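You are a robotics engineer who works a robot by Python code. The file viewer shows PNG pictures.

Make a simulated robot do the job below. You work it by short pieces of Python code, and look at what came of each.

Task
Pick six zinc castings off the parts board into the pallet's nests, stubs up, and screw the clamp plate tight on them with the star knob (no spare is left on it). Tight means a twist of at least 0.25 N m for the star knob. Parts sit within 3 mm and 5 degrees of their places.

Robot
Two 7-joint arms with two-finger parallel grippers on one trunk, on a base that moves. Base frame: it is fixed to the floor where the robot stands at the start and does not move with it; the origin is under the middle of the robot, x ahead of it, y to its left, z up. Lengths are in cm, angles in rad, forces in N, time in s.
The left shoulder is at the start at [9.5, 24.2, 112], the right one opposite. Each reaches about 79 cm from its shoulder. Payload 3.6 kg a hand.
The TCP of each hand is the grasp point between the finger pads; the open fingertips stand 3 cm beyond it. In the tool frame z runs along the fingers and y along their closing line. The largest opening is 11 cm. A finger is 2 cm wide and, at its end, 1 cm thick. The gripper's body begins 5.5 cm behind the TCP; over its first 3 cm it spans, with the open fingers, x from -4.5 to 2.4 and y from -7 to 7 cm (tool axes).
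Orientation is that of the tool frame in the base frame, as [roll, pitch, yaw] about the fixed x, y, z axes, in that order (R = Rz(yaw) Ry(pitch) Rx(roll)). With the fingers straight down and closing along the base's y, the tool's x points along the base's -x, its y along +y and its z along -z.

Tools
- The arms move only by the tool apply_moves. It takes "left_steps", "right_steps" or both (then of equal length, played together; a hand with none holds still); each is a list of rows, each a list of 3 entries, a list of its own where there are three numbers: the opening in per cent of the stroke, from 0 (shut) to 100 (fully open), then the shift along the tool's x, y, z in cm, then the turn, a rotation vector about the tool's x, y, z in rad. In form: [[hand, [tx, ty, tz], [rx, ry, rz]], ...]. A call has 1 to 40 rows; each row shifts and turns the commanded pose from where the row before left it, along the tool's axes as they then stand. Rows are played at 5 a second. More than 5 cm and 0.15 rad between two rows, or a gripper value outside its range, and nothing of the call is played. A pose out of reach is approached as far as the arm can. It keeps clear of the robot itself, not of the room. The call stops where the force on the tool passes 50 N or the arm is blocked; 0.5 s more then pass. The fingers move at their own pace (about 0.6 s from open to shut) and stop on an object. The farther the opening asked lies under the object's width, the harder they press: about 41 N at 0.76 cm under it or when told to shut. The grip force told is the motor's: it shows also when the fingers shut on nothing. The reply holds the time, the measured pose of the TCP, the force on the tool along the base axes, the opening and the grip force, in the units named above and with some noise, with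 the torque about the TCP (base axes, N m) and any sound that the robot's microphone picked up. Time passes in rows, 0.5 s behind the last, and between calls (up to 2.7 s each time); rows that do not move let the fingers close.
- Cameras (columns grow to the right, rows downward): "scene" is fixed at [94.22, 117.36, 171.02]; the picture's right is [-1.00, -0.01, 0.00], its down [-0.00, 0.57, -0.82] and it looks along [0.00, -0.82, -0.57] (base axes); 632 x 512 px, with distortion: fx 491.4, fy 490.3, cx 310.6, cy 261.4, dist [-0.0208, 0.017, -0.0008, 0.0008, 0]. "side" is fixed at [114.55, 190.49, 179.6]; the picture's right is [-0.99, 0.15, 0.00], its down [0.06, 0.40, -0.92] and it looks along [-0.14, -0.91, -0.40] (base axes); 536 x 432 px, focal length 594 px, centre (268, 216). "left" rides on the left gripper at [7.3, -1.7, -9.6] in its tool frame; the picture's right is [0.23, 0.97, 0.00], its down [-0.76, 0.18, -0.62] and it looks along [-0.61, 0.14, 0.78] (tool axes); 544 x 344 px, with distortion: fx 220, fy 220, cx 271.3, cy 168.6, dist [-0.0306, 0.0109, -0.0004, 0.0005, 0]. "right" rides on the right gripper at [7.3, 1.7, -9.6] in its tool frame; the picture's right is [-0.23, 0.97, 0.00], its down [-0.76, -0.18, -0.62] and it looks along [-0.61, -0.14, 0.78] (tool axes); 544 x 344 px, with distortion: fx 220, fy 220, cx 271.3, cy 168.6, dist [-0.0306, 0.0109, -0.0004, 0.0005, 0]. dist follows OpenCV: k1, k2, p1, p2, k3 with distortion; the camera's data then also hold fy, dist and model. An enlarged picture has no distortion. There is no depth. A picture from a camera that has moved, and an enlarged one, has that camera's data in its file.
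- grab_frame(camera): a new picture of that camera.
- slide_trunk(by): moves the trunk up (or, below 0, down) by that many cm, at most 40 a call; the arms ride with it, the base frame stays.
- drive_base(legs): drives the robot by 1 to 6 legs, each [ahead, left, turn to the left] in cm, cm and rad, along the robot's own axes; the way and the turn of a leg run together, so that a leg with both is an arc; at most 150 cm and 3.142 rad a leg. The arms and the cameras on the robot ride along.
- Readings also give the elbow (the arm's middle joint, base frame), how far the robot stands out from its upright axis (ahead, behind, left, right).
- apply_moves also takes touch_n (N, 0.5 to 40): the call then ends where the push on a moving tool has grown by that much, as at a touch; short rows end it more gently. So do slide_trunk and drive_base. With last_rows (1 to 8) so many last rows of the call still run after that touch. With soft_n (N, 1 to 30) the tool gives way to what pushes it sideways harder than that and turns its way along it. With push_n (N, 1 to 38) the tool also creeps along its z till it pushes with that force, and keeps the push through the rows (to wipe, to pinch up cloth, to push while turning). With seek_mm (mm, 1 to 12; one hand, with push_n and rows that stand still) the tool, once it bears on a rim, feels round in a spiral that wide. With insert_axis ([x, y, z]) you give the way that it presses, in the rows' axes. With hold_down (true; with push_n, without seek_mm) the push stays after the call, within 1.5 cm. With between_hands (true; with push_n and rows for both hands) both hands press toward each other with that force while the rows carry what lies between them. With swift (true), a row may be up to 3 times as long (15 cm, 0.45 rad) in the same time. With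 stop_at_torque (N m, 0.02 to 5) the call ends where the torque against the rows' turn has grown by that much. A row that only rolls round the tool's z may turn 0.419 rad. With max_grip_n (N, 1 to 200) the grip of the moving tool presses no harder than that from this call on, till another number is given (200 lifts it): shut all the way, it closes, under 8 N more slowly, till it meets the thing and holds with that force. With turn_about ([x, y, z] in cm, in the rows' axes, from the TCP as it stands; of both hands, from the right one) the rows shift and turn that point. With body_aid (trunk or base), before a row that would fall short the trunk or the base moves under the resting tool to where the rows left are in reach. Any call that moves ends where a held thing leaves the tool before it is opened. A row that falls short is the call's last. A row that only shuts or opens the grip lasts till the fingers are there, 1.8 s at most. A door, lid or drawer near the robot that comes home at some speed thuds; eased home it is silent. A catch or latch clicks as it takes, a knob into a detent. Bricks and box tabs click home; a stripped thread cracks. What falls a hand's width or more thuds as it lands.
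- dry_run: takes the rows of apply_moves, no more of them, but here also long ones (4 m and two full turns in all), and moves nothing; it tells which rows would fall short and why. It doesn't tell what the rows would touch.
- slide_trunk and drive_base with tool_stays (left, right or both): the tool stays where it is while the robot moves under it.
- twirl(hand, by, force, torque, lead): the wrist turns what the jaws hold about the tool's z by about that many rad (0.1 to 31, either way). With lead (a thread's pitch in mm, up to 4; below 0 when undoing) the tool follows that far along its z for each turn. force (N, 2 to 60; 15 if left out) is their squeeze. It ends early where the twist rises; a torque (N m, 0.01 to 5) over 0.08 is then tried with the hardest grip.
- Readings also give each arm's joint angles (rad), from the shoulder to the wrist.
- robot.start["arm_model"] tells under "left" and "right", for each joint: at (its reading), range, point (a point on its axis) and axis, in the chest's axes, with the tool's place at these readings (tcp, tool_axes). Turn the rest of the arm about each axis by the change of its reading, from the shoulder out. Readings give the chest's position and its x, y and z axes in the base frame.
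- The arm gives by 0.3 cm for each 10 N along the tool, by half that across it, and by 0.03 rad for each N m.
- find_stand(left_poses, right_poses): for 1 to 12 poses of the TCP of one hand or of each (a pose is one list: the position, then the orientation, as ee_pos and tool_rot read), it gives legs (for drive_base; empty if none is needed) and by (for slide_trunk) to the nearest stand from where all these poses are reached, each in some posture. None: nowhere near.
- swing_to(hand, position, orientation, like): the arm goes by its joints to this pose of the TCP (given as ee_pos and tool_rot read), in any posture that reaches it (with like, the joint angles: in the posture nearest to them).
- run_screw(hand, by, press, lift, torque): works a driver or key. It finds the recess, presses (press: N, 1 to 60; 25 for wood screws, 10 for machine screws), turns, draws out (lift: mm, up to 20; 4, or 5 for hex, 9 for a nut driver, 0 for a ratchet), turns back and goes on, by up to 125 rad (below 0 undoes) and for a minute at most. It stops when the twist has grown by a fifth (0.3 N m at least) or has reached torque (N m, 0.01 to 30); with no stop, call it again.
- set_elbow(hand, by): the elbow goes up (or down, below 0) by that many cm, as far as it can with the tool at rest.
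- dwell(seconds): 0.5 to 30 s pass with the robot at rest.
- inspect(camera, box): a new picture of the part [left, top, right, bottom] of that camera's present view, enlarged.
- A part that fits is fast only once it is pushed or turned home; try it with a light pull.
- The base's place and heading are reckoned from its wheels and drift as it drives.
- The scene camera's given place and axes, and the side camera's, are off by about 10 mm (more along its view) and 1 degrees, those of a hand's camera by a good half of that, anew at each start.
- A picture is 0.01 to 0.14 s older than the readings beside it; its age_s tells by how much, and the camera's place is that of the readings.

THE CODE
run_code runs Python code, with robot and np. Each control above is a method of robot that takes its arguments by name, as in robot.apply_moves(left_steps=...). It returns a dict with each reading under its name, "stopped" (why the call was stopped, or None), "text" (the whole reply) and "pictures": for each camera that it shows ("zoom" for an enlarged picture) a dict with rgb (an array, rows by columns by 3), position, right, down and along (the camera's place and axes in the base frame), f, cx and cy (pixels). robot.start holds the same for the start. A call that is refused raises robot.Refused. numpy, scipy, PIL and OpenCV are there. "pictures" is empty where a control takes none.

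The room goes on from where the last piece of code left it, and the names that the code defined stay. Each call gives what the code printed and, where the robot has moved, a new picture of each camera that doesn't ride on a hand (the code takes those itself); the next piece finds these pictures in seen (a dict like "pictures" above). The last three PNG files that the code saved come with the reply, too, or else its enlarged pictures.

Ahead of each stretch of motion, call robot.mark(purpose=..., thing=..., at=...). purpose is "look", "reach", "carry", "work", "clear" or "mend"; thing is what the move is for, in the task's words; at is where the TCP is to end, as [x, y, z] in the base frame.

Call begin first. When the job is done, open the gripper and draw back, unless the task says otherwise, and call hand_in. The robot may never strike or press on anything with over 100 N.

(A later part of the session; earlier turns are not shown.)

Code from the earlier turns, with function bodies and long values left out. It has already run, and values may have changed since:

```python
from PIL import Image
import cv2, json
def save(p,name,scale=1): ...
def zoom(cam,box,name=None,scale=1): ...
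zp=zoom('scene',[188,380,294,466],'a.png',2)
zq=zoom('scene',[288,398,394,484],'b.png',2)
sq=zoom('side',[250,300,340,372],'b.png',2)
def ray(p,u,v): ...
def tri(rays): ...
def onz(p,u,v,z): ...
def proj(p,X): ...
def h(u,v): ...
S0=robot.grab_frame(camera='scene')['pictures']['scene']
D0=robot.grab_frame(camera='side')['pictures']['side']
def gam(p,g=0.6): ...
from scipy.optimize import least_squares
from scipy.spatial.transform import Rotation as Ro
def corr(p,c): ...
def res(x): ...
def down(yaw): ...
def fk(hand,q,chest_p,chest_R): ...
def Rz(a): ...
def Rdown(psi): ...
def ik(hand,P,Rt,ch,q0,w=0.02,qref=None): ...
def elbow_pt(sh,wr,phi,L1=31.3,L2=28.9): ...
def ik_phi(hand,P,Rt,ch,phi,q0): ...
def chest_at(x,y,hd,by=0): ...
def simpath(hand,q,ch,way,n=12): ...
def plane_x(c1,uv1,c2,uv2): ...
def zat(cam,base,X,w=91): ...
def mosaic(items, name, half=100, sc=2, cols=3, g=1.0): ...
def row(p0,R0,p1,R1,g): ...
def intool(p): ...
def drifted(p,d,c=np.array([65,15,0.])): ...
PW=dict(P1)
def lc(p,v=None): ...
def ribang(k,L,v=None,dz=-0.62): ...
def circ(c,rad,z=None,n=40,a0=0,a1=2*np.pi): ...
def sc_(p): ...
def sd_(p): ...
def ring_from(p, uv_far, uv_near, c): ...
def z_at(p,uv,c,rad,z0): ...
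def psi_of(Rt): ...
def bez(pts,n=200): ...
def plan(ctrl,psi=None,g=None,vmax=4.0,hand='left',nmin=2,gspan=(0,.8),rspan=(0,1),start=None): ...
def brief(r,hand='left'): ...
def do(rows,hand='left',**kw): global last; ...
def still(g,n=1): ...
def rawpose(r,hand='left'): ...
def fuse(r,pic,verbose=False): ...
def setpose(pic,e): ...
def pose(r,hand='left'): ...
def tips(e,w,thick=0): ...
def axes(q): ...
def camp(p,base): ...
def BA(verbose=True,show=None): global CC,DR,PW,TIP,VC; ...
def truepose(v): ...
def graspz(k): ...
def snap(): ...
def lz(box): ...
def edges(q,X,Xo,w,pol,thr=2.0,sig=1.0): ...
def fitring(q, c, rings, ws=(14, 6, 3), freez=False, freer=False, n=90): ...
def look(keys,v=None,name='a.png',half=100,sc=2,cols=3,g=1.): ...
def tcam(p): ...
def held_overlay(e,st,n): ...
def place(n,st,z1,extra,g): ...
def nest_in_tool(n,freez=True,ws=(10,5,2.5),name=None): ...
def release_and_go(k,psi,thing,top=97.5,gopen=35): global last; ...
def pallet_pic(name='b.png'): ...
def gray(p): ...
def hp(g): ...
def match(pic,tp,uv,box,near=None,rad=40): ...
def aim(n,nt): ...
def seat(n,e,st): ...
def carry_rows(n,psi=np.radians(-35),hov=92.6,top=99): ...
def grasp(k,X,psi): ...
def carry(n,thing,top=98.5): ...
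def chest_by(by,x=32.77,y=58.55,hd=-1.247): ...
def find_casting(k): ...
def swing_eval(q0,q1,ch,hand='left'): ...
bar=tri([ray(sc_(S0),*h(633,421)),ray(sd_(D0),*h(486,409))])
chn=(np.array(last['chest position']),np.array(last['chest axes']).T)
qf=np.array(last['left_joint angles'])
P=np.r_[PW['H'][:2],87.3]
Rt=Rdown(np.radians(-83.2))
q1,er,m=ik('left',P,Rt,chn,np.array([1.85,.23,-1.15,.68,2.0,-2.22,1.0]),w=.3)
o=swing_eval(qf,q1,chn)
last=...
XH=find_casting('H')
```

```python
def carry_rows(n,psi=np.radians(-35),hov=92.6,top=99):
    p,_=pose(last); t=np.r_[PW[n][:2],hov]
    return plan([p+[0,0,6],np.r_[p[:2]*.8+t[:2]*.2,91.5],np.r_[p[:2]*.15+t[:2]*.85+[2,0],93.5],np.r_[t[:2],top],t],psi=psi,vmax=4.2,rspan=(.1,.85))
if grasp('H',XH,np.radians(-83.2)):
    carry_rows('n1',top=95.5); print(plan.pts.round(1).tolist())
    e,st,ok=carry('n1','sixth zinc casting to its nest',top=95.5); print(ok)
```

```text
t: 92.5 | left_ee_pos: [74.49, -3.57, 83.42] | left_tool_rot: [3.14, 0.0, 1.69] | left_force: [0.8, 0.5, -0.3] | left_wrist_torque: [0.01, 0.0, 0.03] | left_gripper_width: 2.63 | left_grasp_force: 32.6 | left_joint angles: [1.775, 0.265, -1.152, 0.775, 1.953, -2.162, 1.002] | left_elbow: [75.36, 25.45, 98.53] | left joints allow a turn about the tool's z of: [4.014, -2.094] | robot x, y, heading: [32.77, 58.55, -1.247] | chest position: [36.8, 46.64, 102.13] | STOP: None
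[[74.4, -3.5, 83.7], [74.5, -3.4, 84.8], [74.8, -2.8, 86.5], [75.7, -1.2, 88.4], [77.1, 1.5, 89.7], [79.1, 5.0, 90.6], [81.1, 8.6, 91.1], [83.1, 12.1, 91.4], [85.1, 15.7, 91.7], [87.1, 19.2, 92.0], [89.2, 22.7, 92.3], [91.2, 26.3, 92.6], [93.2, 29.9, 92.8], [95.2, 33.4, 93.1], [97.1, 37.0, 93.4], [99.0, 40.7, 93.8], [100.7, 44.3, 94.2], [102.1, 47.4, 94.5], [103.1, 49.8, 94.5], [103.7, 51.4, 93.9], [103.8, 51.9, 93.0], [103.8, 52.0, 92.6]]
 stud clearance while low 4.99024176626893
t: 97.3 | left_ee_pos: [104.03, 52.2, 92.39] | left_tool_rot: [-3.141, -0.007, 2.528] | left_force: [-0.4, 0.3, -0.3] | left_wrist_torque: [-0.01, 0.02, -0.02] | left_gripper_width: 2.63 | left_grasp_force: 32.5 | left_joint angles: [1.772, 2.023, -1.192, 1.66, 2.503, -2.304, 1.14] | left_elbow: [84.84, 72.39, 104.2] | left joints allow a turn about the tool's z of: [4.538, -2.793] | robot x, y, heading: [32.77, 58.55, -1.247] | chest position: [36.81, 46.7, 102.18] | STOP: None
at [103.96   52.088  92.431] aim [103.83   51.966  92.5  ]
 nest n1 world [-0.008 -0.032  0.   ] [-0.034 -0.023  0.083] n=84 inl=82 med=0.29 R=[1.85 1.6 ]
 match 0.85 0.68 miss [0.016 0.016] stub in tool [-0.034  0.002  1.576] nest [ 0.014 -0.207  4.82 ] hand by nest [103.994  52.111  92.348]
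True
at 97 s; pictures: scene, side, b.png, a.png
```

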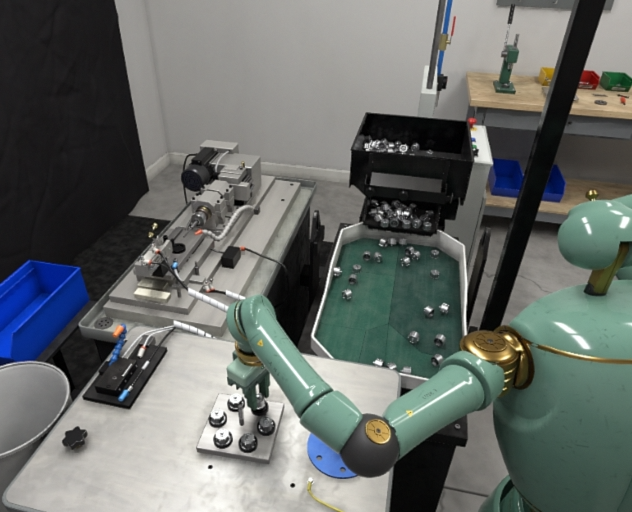

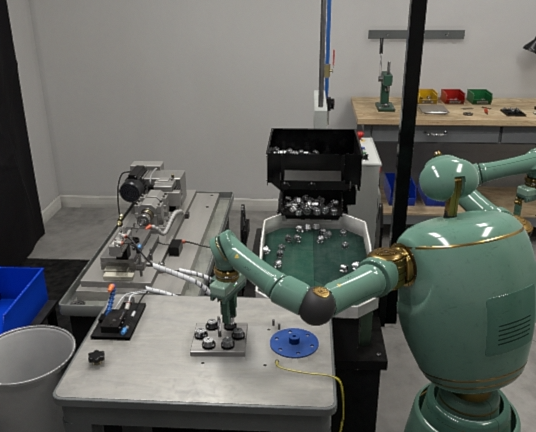

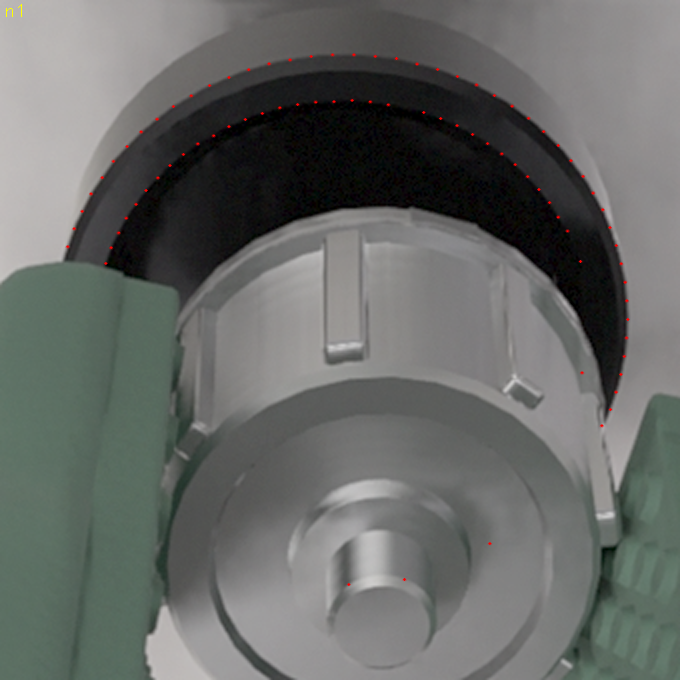

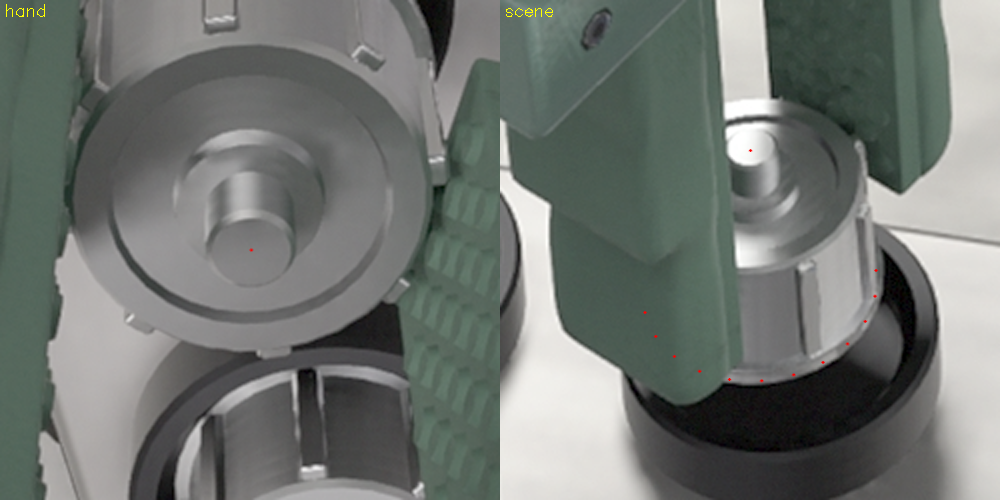

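```python
ok=seat('n1',e,st+[.02,0,0])
if ok:
    p,_=pose(last); robot.mark(purpose='clear',thing='sixth casting in its nest',at=(p+[0,0,7]).tolist())
    do(still(33)); last=robot.slide_trunk(by=7); brief(last); snap(); pallet_pic('b.png')
else: held_overlay(last['est'],st,'n1')
zt=PW['thole'][2]; print('table',zt,'plate top',PW['h0'][2],'hub',PW['hub'])
for nm,q in(('scene',sc_(zq)),('side',sd_(sq))):
    c=np.r_[PW['hub'][:2],PW['h0'][2]]
    print(nm,'rim',fitring(q,c,[(6.5,0,1,1),(6.5,0,-1,-1)],ws=(4,2),freer=True),fitring.info)
    print('  bore',fitring(q,PW['hub'],[(.5,0,1,0)],ws=(3,2),freer=True),fitring.info)
    print('  hub',fitring(q,PW['hub'],[(1.5,0,-1,-1)],ws=(3,2),freer=True),fitring.info)
    for i in range(6): print('  hole',i,fitring(q,PW['h%d'%i],[(.53,0,-1,-1),(.53,0,1,1)],ws=(2.5,1.5),freer=True),fitring.info)
q=sc_(zp); print('stud width',np.linalg.norm(onz(q,*h(599,380),90.8)-onz(q,*h(661,380),90.8)),np.linalg.norm(onz(q,*h(612,490),87.5)-onz(q,*h(669,485),87.5)),PW['studtop'],np.mean([PW['n%d'%i] for i in range(6)],0))
```

```text
t: 99.5 | left_ee_pos: [103.77, 51.86, 91.05] | left_tool_rot: [-3.141, 0.003, 2.527] | left_force: [-1.4, 1.3, 2.0] | left_wrist_torque: [0.04, 0.02, 0.0] | left_gripper_width: 2.63 | left_grasp_force: 32.5 | left_joint angles: [1.808, 2.033, -1.258, 1.689, 2.442, -2.232, 1.103] | left_elbow: [84.43, 72.58, 103.45] | left joints allow a turn about the tool's z of: [4.538, -2.793] | robot x, y, heading: [32.77, 58.55, -1.247] | chest position: [36.8, 46.71, 102.18] | stopped in row 8 (left hand): the force on the tool changed by as much as was asked; the commanded pose now lies on the row's line, as far along as the tool got | STOP: stopped in row 8 (left hand): the force on the tool changed by as much as was asked;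 the commanded pose now lies on the row's line, as far along as the tool got
 seated? match 0.65 stub offset [ 0.007 -0.    -0.059] z 91.00644474250632 90.9639318834875
t: 100.1 | left_ee_pos: [103.82, 51.84, 91.04] | left_tool_rot: [-3.139, 0.002, 2.535] | left_force: [-0.9, 0.9, 0.7] | left_mean force: [-0.11, 0.27, 0.39] | left_wrist_torque: [0.02, 0.01, 0.04] | left_gripper_width: 3.64 | left_grasp_force: 0.0 | left_joint angles: [1.805, 2.033, -1.257, 1.688, 2.44, -2.229, 1.11] | left_elbow: [84.58, 72.51, 103.78] | left joints allow a turn about the tool's z of: [4.538, -2.793] | robot x, y, heading: [32.77, 58.55, -1.247] | chest position: [36.81, 46.7, 102.18] | STOP: None
t: 101.6 | left_ee_pos: [103.83, 51.77, 97.79] | left_tool_rot: [-3.139, 0.007, 2.536] | left_force: [0.2, -0.1, 0.1] | left_wrist_torque: [-0.01, -0.02, 0.01] | left_gripper_width: 3.64 | left_grasp_force: 0.0 | left_joint angles: [0.799, 2.192, -0.93, 1.642, 2.538, -1.527, 0.651] | left_elbow: [82.75, 70.6, 123.43] | robot x, y, heading: [32.77, 58.55, -1.247] | chest position: [35.9, 49.6, 109.14] | STOP: None
table 84.89014318665414 plate top 85.36724513173664 hub [87.341 59.712 87.278]
scene rim [87.337 59.724 85.367] n=84 inl=83 med=0.14 R=[6.605 6.608]
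  bore [87.339 59.721 87.278] n=90 inl=90 med=0.01 R=[0.517]
  hub [87.344 59.749 87.278] n=43 inl=43 med=0.02 R=[1.485]
  hole 0 [87.442 54.694 85.367] n=60 inl=60 med=0.00 R=[0.571 0.533]
  hole 1 [83.055 57.115 85.367] n=60 inl=60 med=0.01 R=[0.561 0.539]
  hole 2 [82.949 62.125 85.367] n=64 inl=64 med=0.03 R=[0.564 0.539]
  hole 3 [87.234 64.729 85.367] n=65 inl=65 med=0.01 R=[0.561 0.54 ]
  hole 4 [91.619 62.315 85.367] n=55 inl=55 med=0.01 R=[0.57  0.539]
  hole 5 [91.725 57.302 85.367] n=61 inl=61 med=0.01 R=[0.563 0.538]
side rim [87.343 59.735 85.367] n=84 inl=83 med=0.04 R=[6.603 6.609]
  bore [87.343 59.726 87.278] n=90 inl=90 med=0.04 R=[0.496]
  hub [87.358 59.793 87.278] n=42 inl=42 med=0.08 R=[1.464]
  hole 0 [87.444 54.715 85.367] n=44 inl=44 med=0.02 R=[0.53  0.525]
  hole 1 [83.055 57.111 85.367] n=44 inl=44 med=0.00 R=[0.53  0.517]
  hole 2 [82.951 62.13  85.367] n=43 inl=43 med=0.00 R=[0.53  0.524]
  hole 3 [87.234 64.726 85.367] n=44 inl=44 med=0.00 R=[0.53  0.519]
  hole 4 [91.626 62.326 85.367] n=43 inl=43 med=0.02 R=[0.53  0.521]
  hole 5 [91.73  57.304 85.367] n=43 inl=43 med=0.00 R=[0.53  0.518]
stud width 1.0247978470224521 0.9588691879855095 [107.043  55.784  92.221] [107.036  55.82   87.529]
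at 102 s; pictures: scene, side, b.png
```

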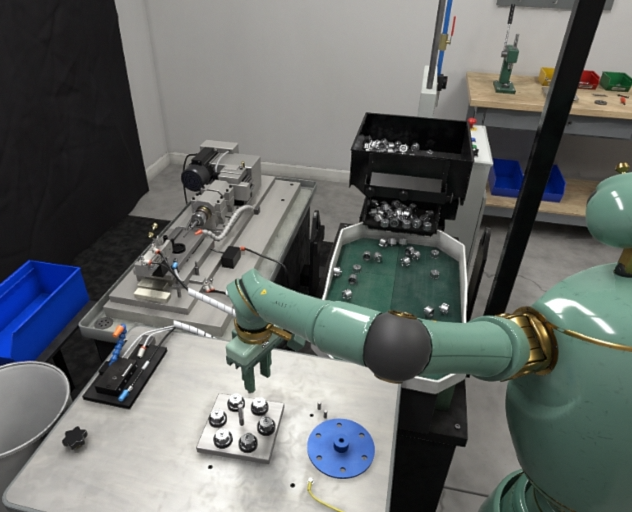

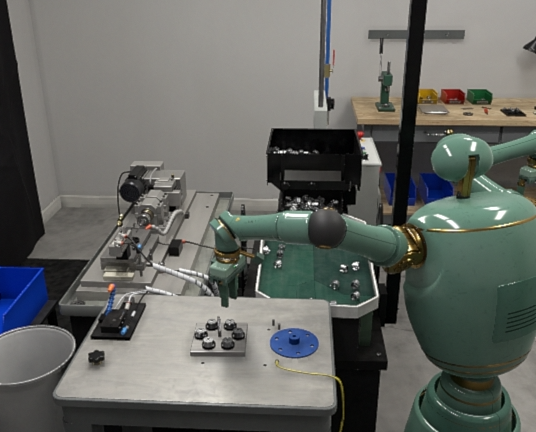

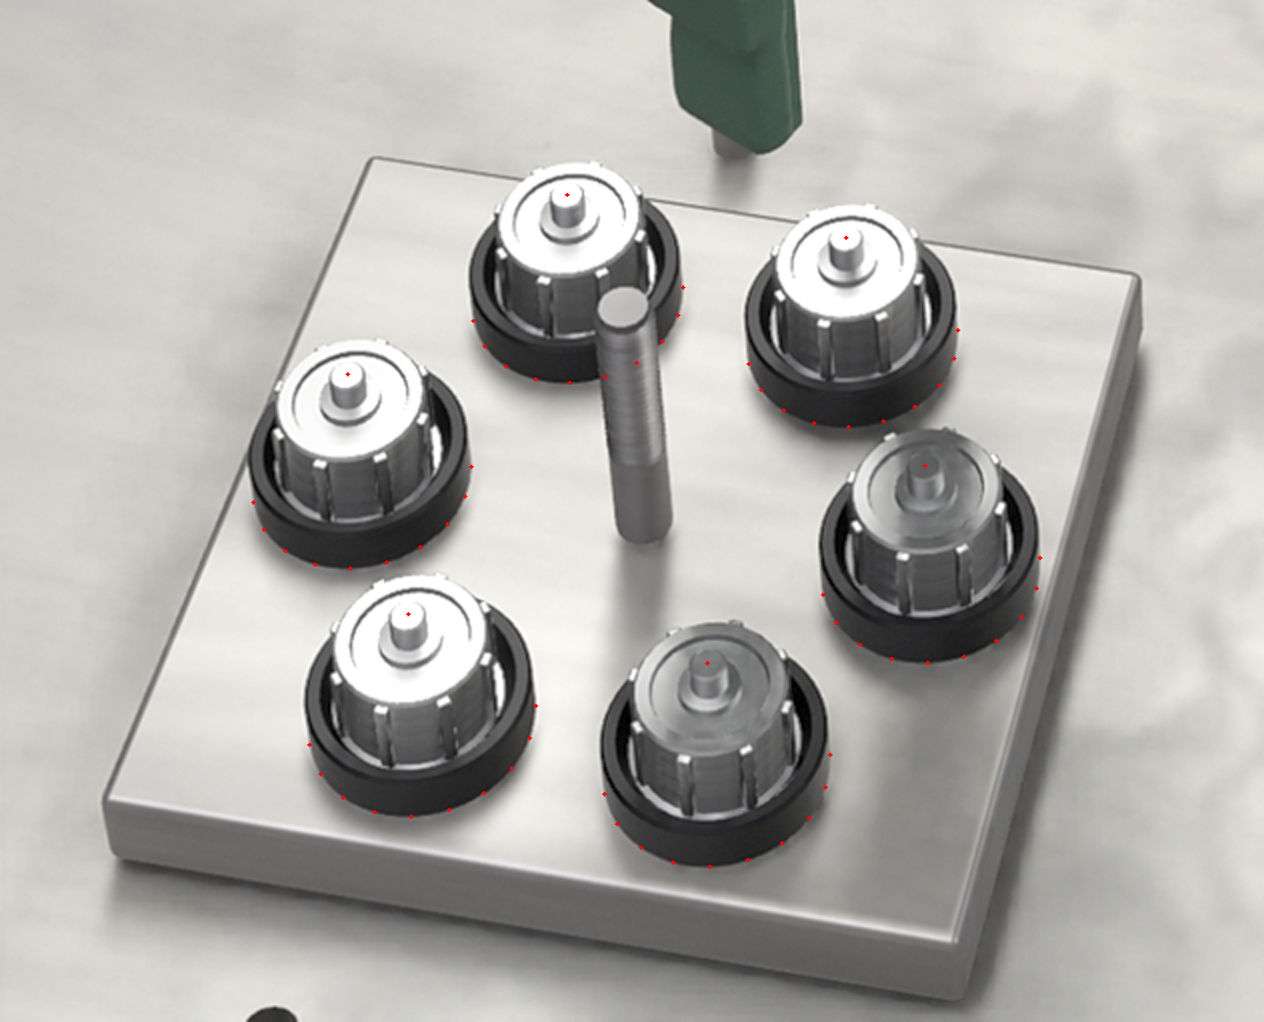

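```python
PW['hub'][:2]=[87.339,59.72]
t=np.r_[PW['hub'][:2],91.3]; p,_=pose(last)
rows=plan([np.r_[p[:2]*.4+t[:2]*.6,97.3],np.r_[t[:2],95],t],psi=np.radians(-40),g=42,vmax=3.5)
d=robot.dry_run(left_steps=rows+[[42,[0,0,2.6],[0,0,0]]])['text']; print(d); assert 'every row' in d
robot.mark(purpose='reach',thing='clamp plate',at=[*t[:2].tolist(),88.7])
do(rows); b=snap(); print(last['est'][0],t); save(gam(b,.7),'b.png',2)
edges.nogreen=True
look(['hub']+['h%d'%i for i in range(6)],name=None); it=[]; HI=look.items
for k,p,c,_ in HI:
    try:
        X=fitring(lc(p),PW[k],[(.505,0,1,0)] if k=='hub' else [(.535,0,-1,-1),(.535,0,1,1)],ws=(14,6,3),freer=True); print(k,X,fitring.info); it.append((k,p,c,[fitring.P]))
    except Exception as ex: print(k,'no fit')
mosaic(it,'a.png',half=130,sc=1.5,cols=3,g=.7);
```

```text
every row is in reach
t: 103.5 | left_ee_pos: [87.38, 59.9, 91.47] | left_tool_rot: [3.139, -0.004, 2.444] | left_force: [-0.8, -0.2, 0.0] | left_wrist_torque: [-0.01, 0.0, -0.04] | left_gripper_width: 4.62 | left_grasp_force: 0.0 | left_joint angles: [1.292, 2.552, -1.419, 2.361, 2.168, -1.375, 0.742] | left_elbow: [71.77, 81.54, 121.31] | left joints allow a turn about the tool's z of: [4.538, -2.269] | robot x, y, heading: [32.77, 58.55, -1.247] | chest position: [35.85, 49.65, 109.2] | STOP: None
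[87.378 59.886 91.427] [87.339 59.72  91.3  ]
hub [87.44  59.63  87.278] n=90 inl=90 med=0.04 R=[0.53]
h0 no fit
h1 [83.13  57.026 85.367] n=62 inl=62 med=0.06 R=[0.558 0.551]
h2 [83.023 62.052 85.367] n=55 inl=53 med=0.25 R=[0.464 0.552]
h3 [87.33  64.671 85.367] n=67 inl=67 med=0.17 R=[0.557 0.553]
h4 no fit
h5 [91.847 57.215 85.367] n=64 inl=64 med=0.07 R=[0.561 0.547]
at 104 s; pictures: scene, side, b.png, a.png
```

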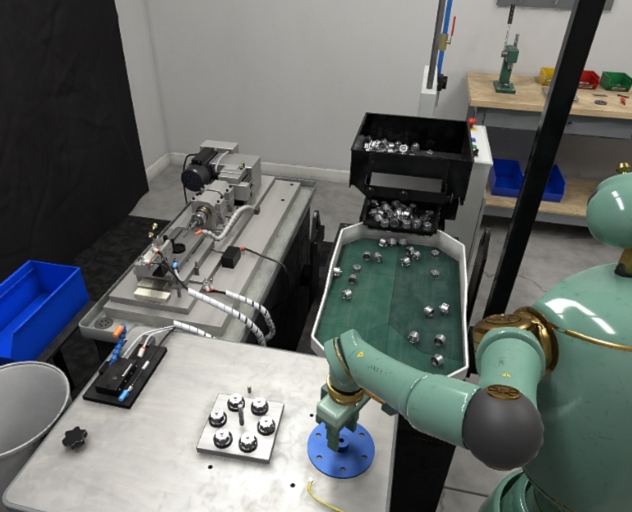

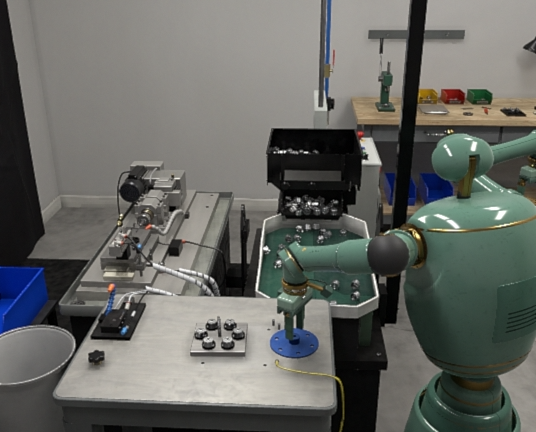

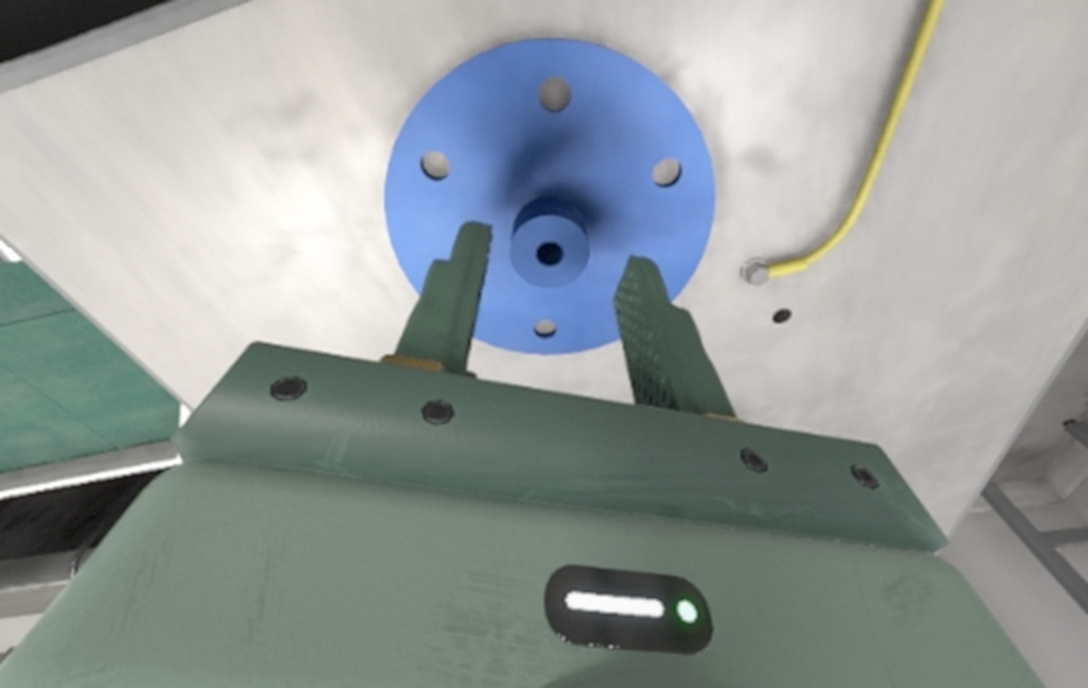

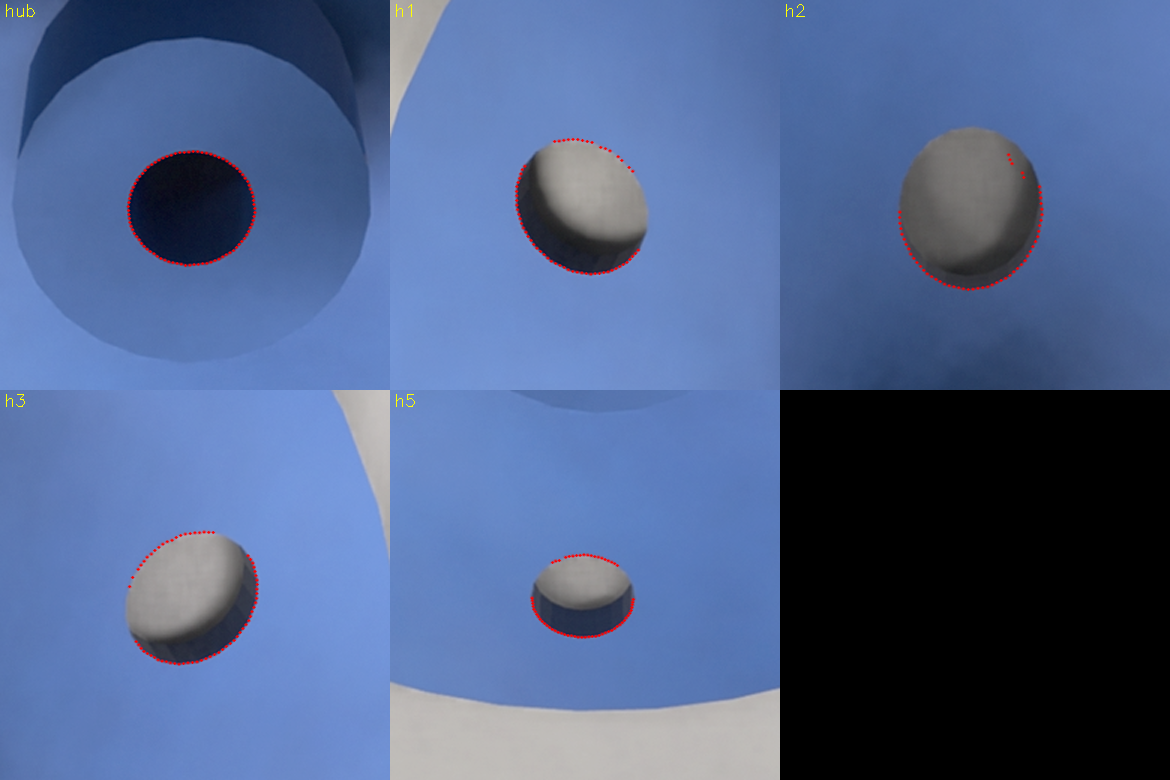

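```python
t=np.array([87.40,59.64,88.78]); p,_=pose(last)
do(plan([np.r_[t[:2],90],t],psi=np.radians(-40),vmax=1.2,nmin=3)+still(15,1)); snap(); print(last['est'][0])
def blue(p):
    q=dict(p); a=p['rgb'].astype(float); v=np.clip((a[...,2]-a[...,0])/(a[...,2]+a[...,0]+8)/.7,0,1); q['rgb']=np.repeat((255*v**(1/.6))[...,None],3,2); return q
def plate_in_tool(c0,a0,name='a.png'):
    # hub top, holes and rim of the held plate, in the tool frame
    b=tcam(robot.grab_frame(camera='left')['pictures']['left']); obs=[]; it=[]
    M=[np.zeros(3)]+[np.array([5.0*np.cos(i*np.pi/3),5.0*np.sin(i*np.pi/3),1.91]) for i in range(6)]
    for i,m in enumerate(M):
        X0=c0+Rz(a0)@m; p=zat('left',b,X0); q=tcam(p)
        if i and m@Rz(a0).T@[1,0,0]<0 and abs((Rz(a0)@m)[1])>1.5: continue
        try: X=fitring(q if i==0 else blue(q),X0,[(.53,0,1,0)] if i==0 else [(.55,0,-1,0)],ws=(20,8,3),freer=True)
        except Exception: continue
        print(' ',i,X,fitring.info); it.append((str(i),p,proj(q,X),[fitring.P]))
        if len(fitring.P)>70: obs.append((m,q,proj(q,X)))
    mosaic(it,name,half=110,sc=1.5,cols=3,g=.7)
    f=lambda x:np.concatenate([proj(q,x[:3]+Ro.from_rotvec([x[3],x[4],0]).as_matrix()@Rz(x[5])@m)-uv for m,q,uv in obs])
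    s=least_squares(f,np.r_[c0,0,0,a0]); print('plate in tool',s.x[:3],np.degrees(s.x[3:]),'res',np.abs(s.fun).max()); return s.x
e=last['est']; v=e[1].T@np.array([.103,-5.027,0]); PL=plate_in_tool(e[1].T@(np.array([87.40,59.64,87.33])-e[0]),np.arctan2(v[1],v[0]))
```

```text
t: 105.0 | left_ee_pos: [87.49, 59.64, 88.78] | left_tool_rot: [-3.14, 0.0, 2.444] | left_force: [0.2, 0.0, 0.1] | left_wrist_torque: [-0.02, 0.0, 0.01] | left_gripper_width: 2.87 | left_grasp_force: 40.8 | left_joint angles: [1.309, 2.503, -1.51, 2.358, 2.061, -1.307, 0.754] | left_elbow: [72.77, 81.4, 120.48] | left joints allow a turn about the tool's z of: [4.538, -2.618] | robot x, y, heading: [32.77, 58.55, -1.247] | chest position: [35.88, 49.65, 109.19] | STOP: None
[87.465 59.656 88.776]
  0 [-0.025 -0.004  1.446] n=90 inl=90 med=0.01 R=[0.531]
  2 [ 1.495 -4.795  3.356] n=36 inl=28 med=0.61 R=[0.447]
  4 [3.256 3.857 3.356] n=34 inl=29 med=0.45 R=[0.488]
  6 [-5.066  1.008  3.356] n=49 inl=41 med=0.40 R=[0.45]
plate in tool [-0.005 -0.01   1.413] [   0.     0.  -131.2] res 7.522998544118309e-07
at 105 s; pictures: scene, side, a.png
```

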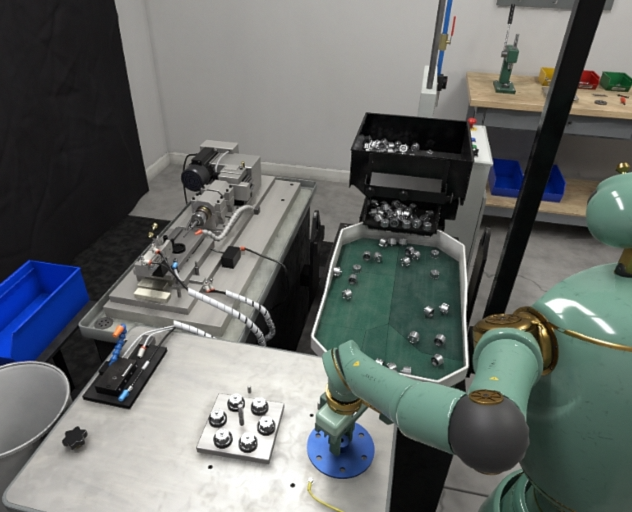

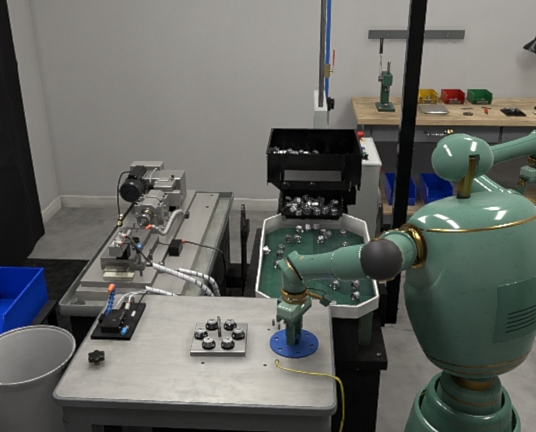

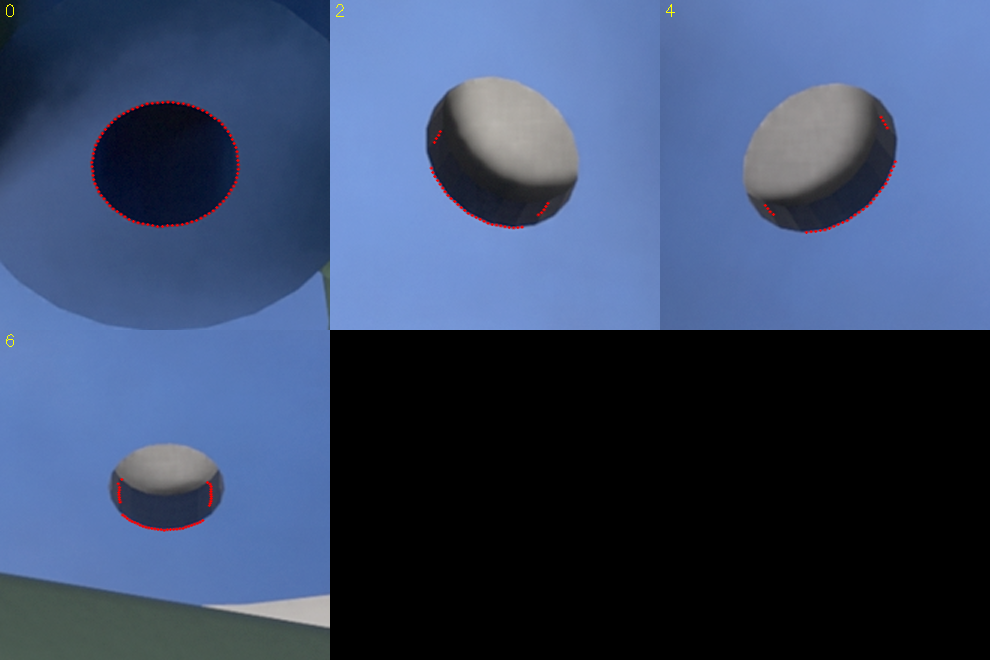

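```python
def blue(p):
    q=dict(p); a=p['rgb'].astype(float); v=np.clip((a[...,2]-a[...,0])/130,0,1); q['rgb']=np.repeat((255*v**(1/.6))[...,None],3,2); return q
STUD=np.r_[np.mean([PW['n%d'%i] for i in range(6)],0)[:2],92.25]
p,_=pose(last); t=np.r_[STUD[:2],96.9]; PSP=np.radians(-40+18.97)
rows=plan([p+[0,0,5],p+[1,0,10],np.r_[p[:2]*.4+t[:2]*.6,99.3],np.r_[t[:2],99.3],t],psi=PSP,vmax=3.0,rspan=(.15,.9)); print(plan.pts.round(1).tolist())
d=robot.dry_run(left_steps=rows)['text']; assert 'every row' in d,d
robot.mark(purpose='carry',thing='clamp plate onto the stud and castings',at=[*STUD[:2].tolist(),92.65])
do(rows); b=snap(); print(last['est'][0],t); save(gam(b,.7),'b.png',2)
PL=plate_in_tool(PL[:3],PL[5])
z5=zoom('scene',[183,362,289,448]); s5=zoom('side',[173,290,263,362])
Image.fromarray(np.hstack([gam(z5,.7)['rgb'],cv2.resize(gam(s5,.7)['rgb'],(634,511))])).save('c.png')
```

```text
[[87.5, 59.7, 89.2], [87.5, 59.7, 90.6], [87.6, 59.6, 92.8], [88.3, 59.6, 95.6], [90.2, 59.2, 97.7], [92.8, 58.7, 98.7], [95.7, 58.1, 99.1], [98.5, 57.5, 99.2], [101.3, 57.0, 99.2], [104.2, 56.4, 99.1], [106.2, 56.0, 98.4], [107.0, 55.8, 97.3], [107.0, 55.8, 96.9]]
t: 108.0 | left_ee_pos: [106.91, 55.75, 96.73] | left_tool_rot: [-3.14, 0.004, 2.769] | left_force: [-1.2, -0.2, -2.2] | left_wrist_torque: [0.02, 0.01, 0.03] | left_gripper_width: 2.87 | left_grasp_force: 41.2 | left_joint angles: [1.035, 2.098, -1.056, 1.497, 2.464, -1.691, 0.86] | left_elbow: [83.42, 72.81, 119.48] | left joints allow a turn about the tool's z of: [4.538, -2.618] | robot x, y, heading: [32.77, 58.55, -1.247] | chest position: [35.89, 49.65, 109.23] | STOP: None
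[106.876  55.746  96.858] [107.036  55.82   96.9  ]
  0 [-0.005 -0.01   1.413] n=90 inl=90 med=0.23 R=[0.531]
  2 [ 1.127 -4.345  3.323] n=13 inl=13 med=0.10 R=[-0.14]
  3 [ 4.905 -0.978  3.323] n=17 inl=10 med=0.71 R=[0.374]
  4 [3.385 3.699 3.323] n=4 inl=3 med=0.14 R=[0.548]
  6 [-4.923  0.98   3.323] n=13 inl=13 med=0.20 R=[0.45]
plate in tool [-0.005 -0.01   1.412] [   0.     0.  -131.2] res 3.7282856624187843e-07
at 108 s; pictures: scene, side, b.png, a.png, c.png
```

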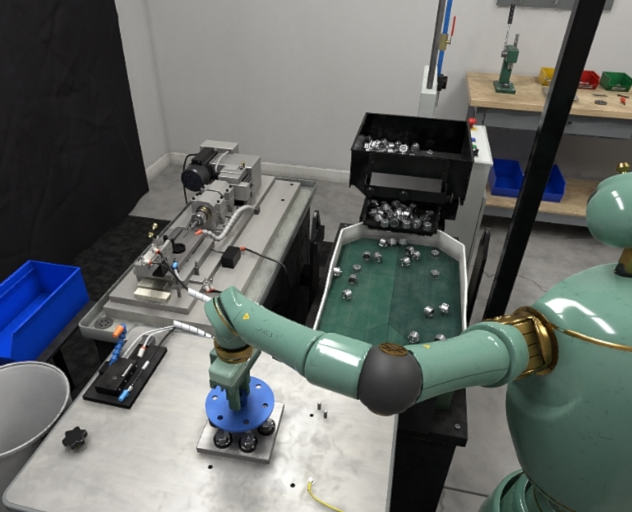

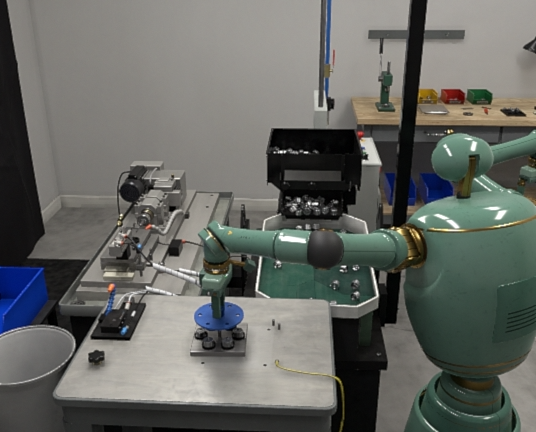

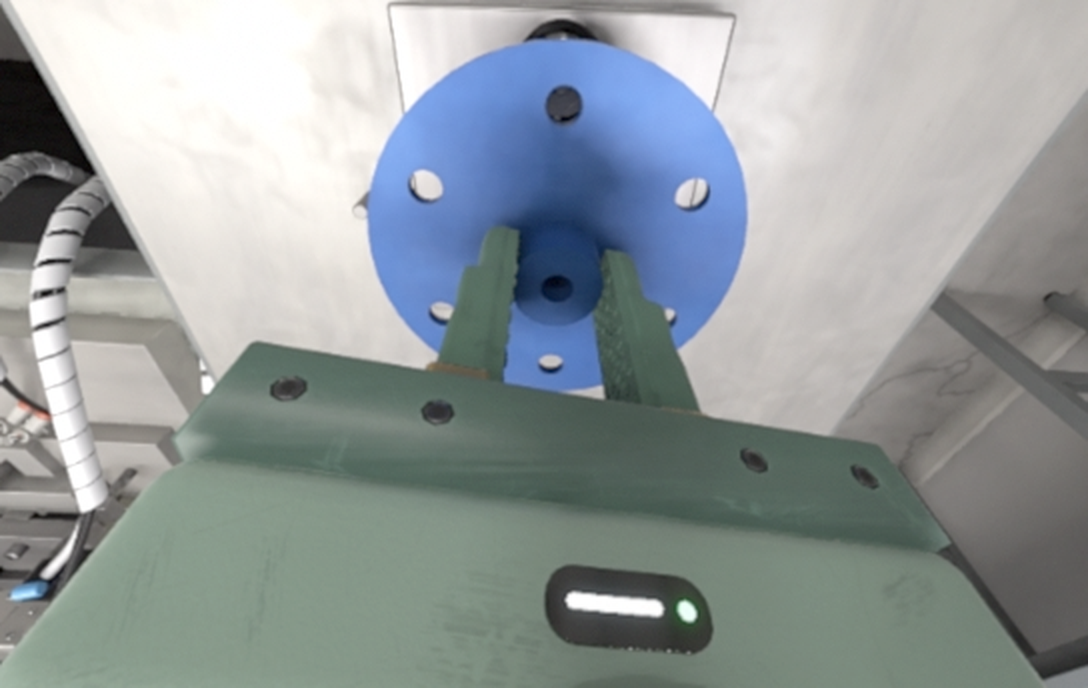

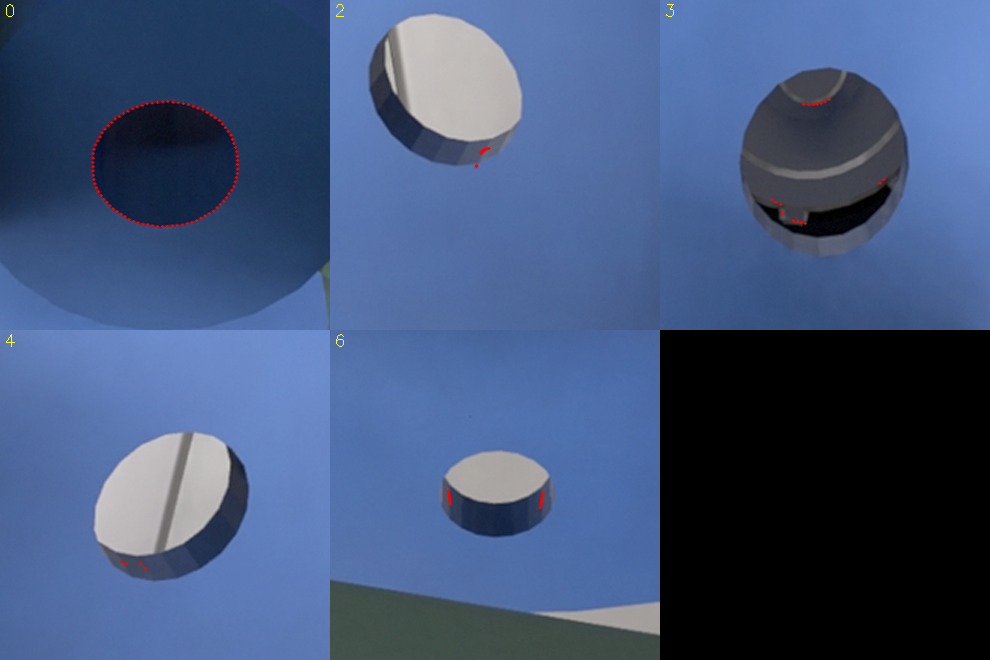

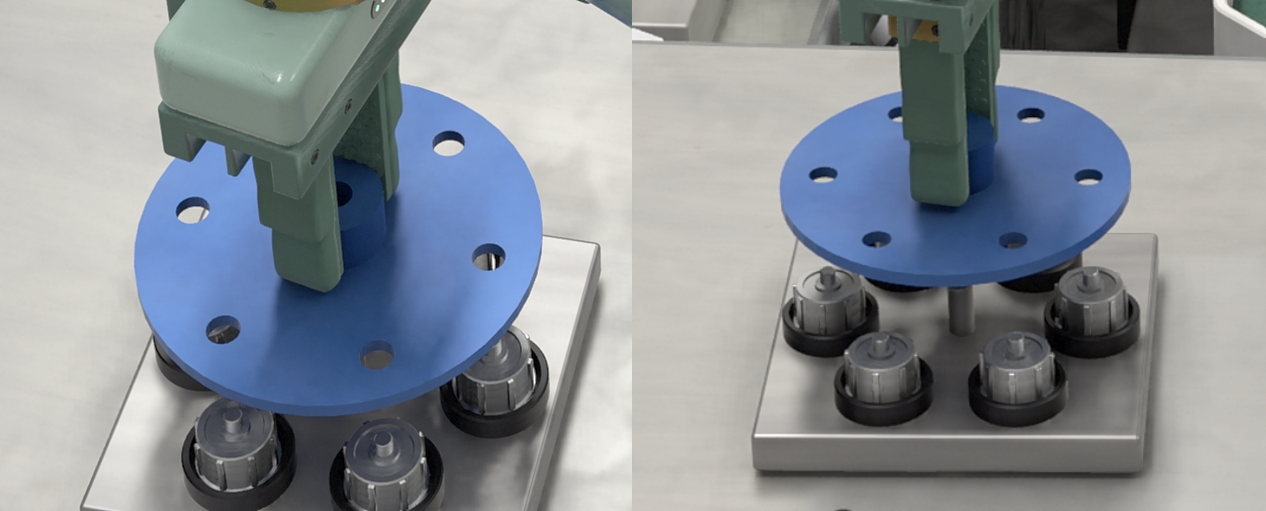

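```python
def plate_world(pics,c0,a0,name='a.png'):
    obs=[];it=[]
    for q in pics:
        qb=blue(q); P=[]
        X=fitring(qb,c0,[(6.6,0,-1,0)],ws=(8,4,2),n=240); obs.append((np.zeros(3),q,proj(q,X),3)); P.append(fitring.P); c=X; print(' rim',X,fitring.info)
        for i in range(6):
            m=np.array([5.018*np.cos(i*np.pi/3),5.018*np.sin(i*np.pi/3),0])
            try: X=fitring(qb,c+Rz(a0)@m,[(.55,0,1,0)],ws=(4,2))
            except Exception: continue
            if len(fitring.P)>75: obs.append((m,q,proj(q,X),1)); P.append(fitring.P)
        it.append(('',q,proj(q,c),P))
    f=lambda x:np.concatenate([w*(proj(q,x[:3]+Ro.from_rotvec([x[3],x[4],0]).as_matrix()@Rz(x[5])@m)-uv) for m,q,uv,w in obs])
    s=least_squares(f,np.r_[c0,0,0,a0]); print('plate',s.x[:3],np.degrees(s.x[3:]),'res',np.abs(s.fun).max(),len(obs))
    if name: mosaic(it,name,half=220,sc=1.5,cols=2,g=.7)
    return s.x
print('on table:'); plate_world([sc_(zq),sd_(sq)],np.r_[PW['hub'][:2],85.37],np.radians(-88.8),None)
NA=np.angle(np.mean([np.exp(6j*np.arctan2(*(PW['n%d'%i]-STUD)[1::-1])) for i in range(6)]))/6; print('nest angle',np.degrees(NA),'stud',STUD)
PWp=plate_world([sc_(z5),sd_(s5)],np.r_[106.9,55.75,93.5],NA)
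# hand camera: near arc of nest n2 gives the hand's place
e=last['est']; p=lz([236,0,327,58]); q=lc(p); X=fitring(q,PW['n2'],[(1.85,-0.055,1,-1),(1.6,0,1,-1)],ws=(14,6,3),n=240); print('n2 by hand cam',X-PW['n2'],fitring.info,'-> hand at',e[0]-(X-PW['n2']),'plate centre',e[0]-(X-PW['n2'])+e[1]@[-.005,-.01,3.33])
mosaic([('n2',p,[272,173],[fitring.P])],'b.png',half=170,sc=2,cols=1,g=.6); print(Ro.from_matrix(e[1]).as_euler('xyz'))
```

```text
on table:
 rim [87.34  59.731 85.37 ] n=240 inl=240 med=0.25 R=[6.6]
 rim [87.349 59.752 85.37 ] n=240 inl=240 med=0.00 R=[6.6]
plate [87.338 59.712 85.346] [  0.03    0.029 -88.789] res 0.36743592024805594 14
nest angle -9.80331570667754 stud [107.036  55.82   92.25 ]
 rim [107.006  55.745  93.5  ] n=193 inl=191 med=0.25 R=[6.6]
 rim [107.004  55.694  93.5  ] n=220 inl=214 med=0.25 R=[6.6]
plate [107.002  55.777  93.549] [ 0.256 -0.224 -9.87 ] res 0.5637239612688063 12
n2 by hand cam [-0.108 -0.014 -0.   ] n=100 inl=98 med=0.02 R=[1.85 1.6 ] -> hand at [106.984  55.76   96.858] plate centre [106.998  55.741  93.528]
[-3.141  0.005  2.769]
at 108 s; pictures: a.png, b.png
```

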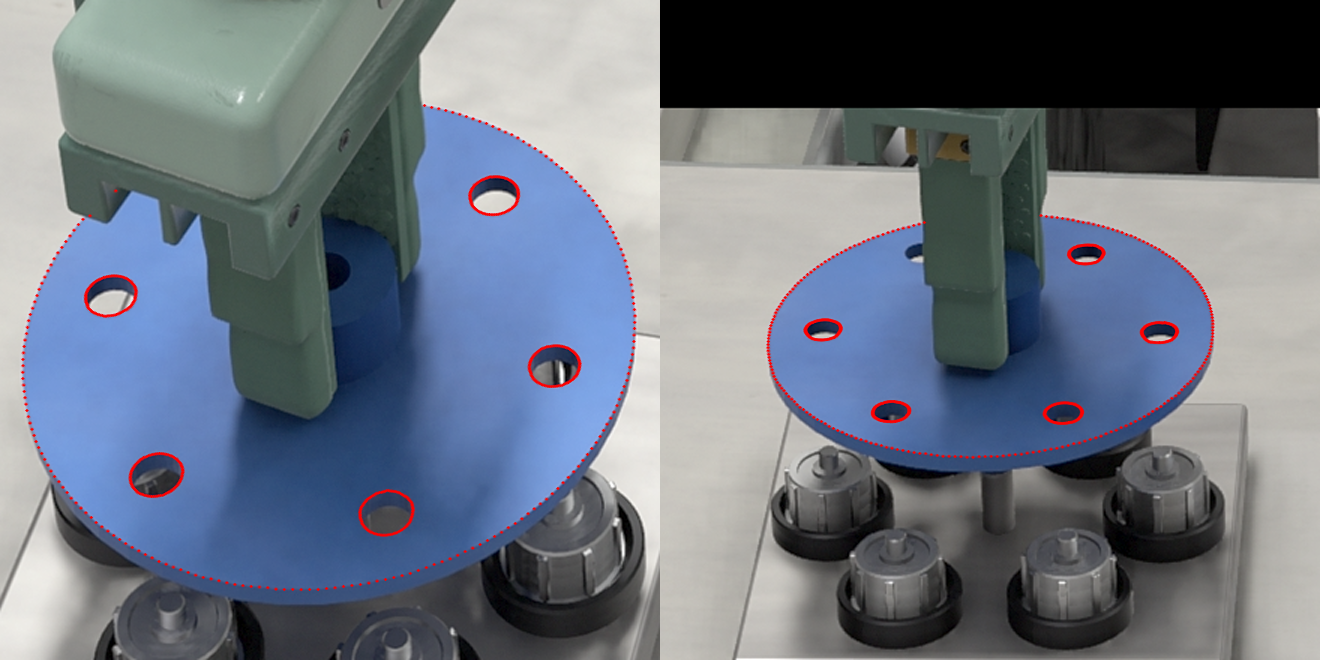

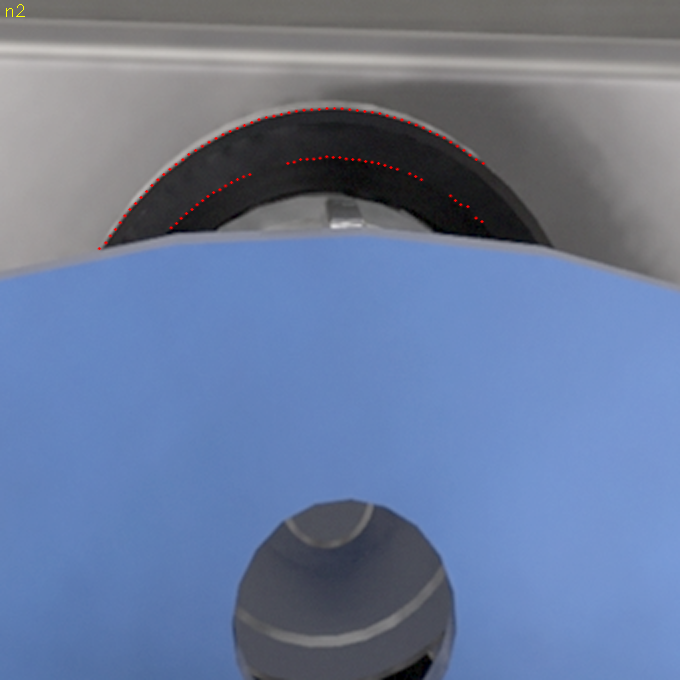

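```python
e=last['est']; Rc=Ro.from_rotvec([-PWp[3],-PWp[4],NA-PWp[5]]).as_matrix(); R1=Rc@e[1]
off_t=np.array([0,0,3.33]); pc=e[0]+e[1]@off_t
t=pc+[STUD[0]-107.0,STUD[1]-55.76+.02,-0.6]-R1@off_t
rows=plan([np.r_[t[:2],t[2]+.3],t],psi=R1,vmax=.3,nmin=3)
dn=lambda d:[15,(R1.T@[0,0,-d]).tolist(),[0,0,0]]
rows+=[dn(.15)]*4+[dn(.35)]*6+[dn(.2)]*3+[dn(.15)]*6
do(rows,touch_n=5); b=snap(); print(last['est'][0],t); save(gam(b,.7),'b.png',2)
z6=zoom('scene',[186,374,292,460]); s6=zoom('side',[173,296,263,368])
PWp=plate_world([sc_(z6),sd_(s6)],np.r_[STUD[:2],last['est'][0][2]-3.31],NA)
```

```text
t: 112.7 | left_ee_pos: [107.03, 55.78, 92.7] | left_tool_rot: [-3.139, -0.002, 2.769] | left_force: [1.4, -2.1, -1.5] | left_wrist_torque: [0.02, -0.11, 0.0] | left_gripper_width: 2.87 | left_grasp_force: 40.7 | left_joint angles: [1.093, 2.058, -1.183, 1.51, 2.386, -1.583, 0.822] | left_elbow: [83.82, 72.85, 117.61] | left joints allow a turn about the tool's z of: [4.189, -2.618] | robot x, y, heading: [32.77, 58.55, -1.247] | chest position: [35.89, 49.61, 109.18] | stopped in row 21 (left hand): the force on the tool changed by as much as was asked; the commanded pose now lies on the row's line, as far along as the tool got | STOP: stopped in row 21 (left hand): the force on the tool changed by as much as was asked; the commanded pose now lies on the row's line, as far along as the tool got
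[106.959  55.854  92.649] [106.925  55.841  96.258]
 rim [107.013  55.957  89.339] n=190 inl=189 med=0.24 R=[6.6]
 rim [107.033  56.029  89.339] n=220 inl=220 med=0.25 R=[6.6]
plate [107.026  55.892  89.254] [ 0.055  0.154 -9.85 ] res 0.4734819741405545 12
at 113 s; pictures: scene, side, b.png, a.png
```

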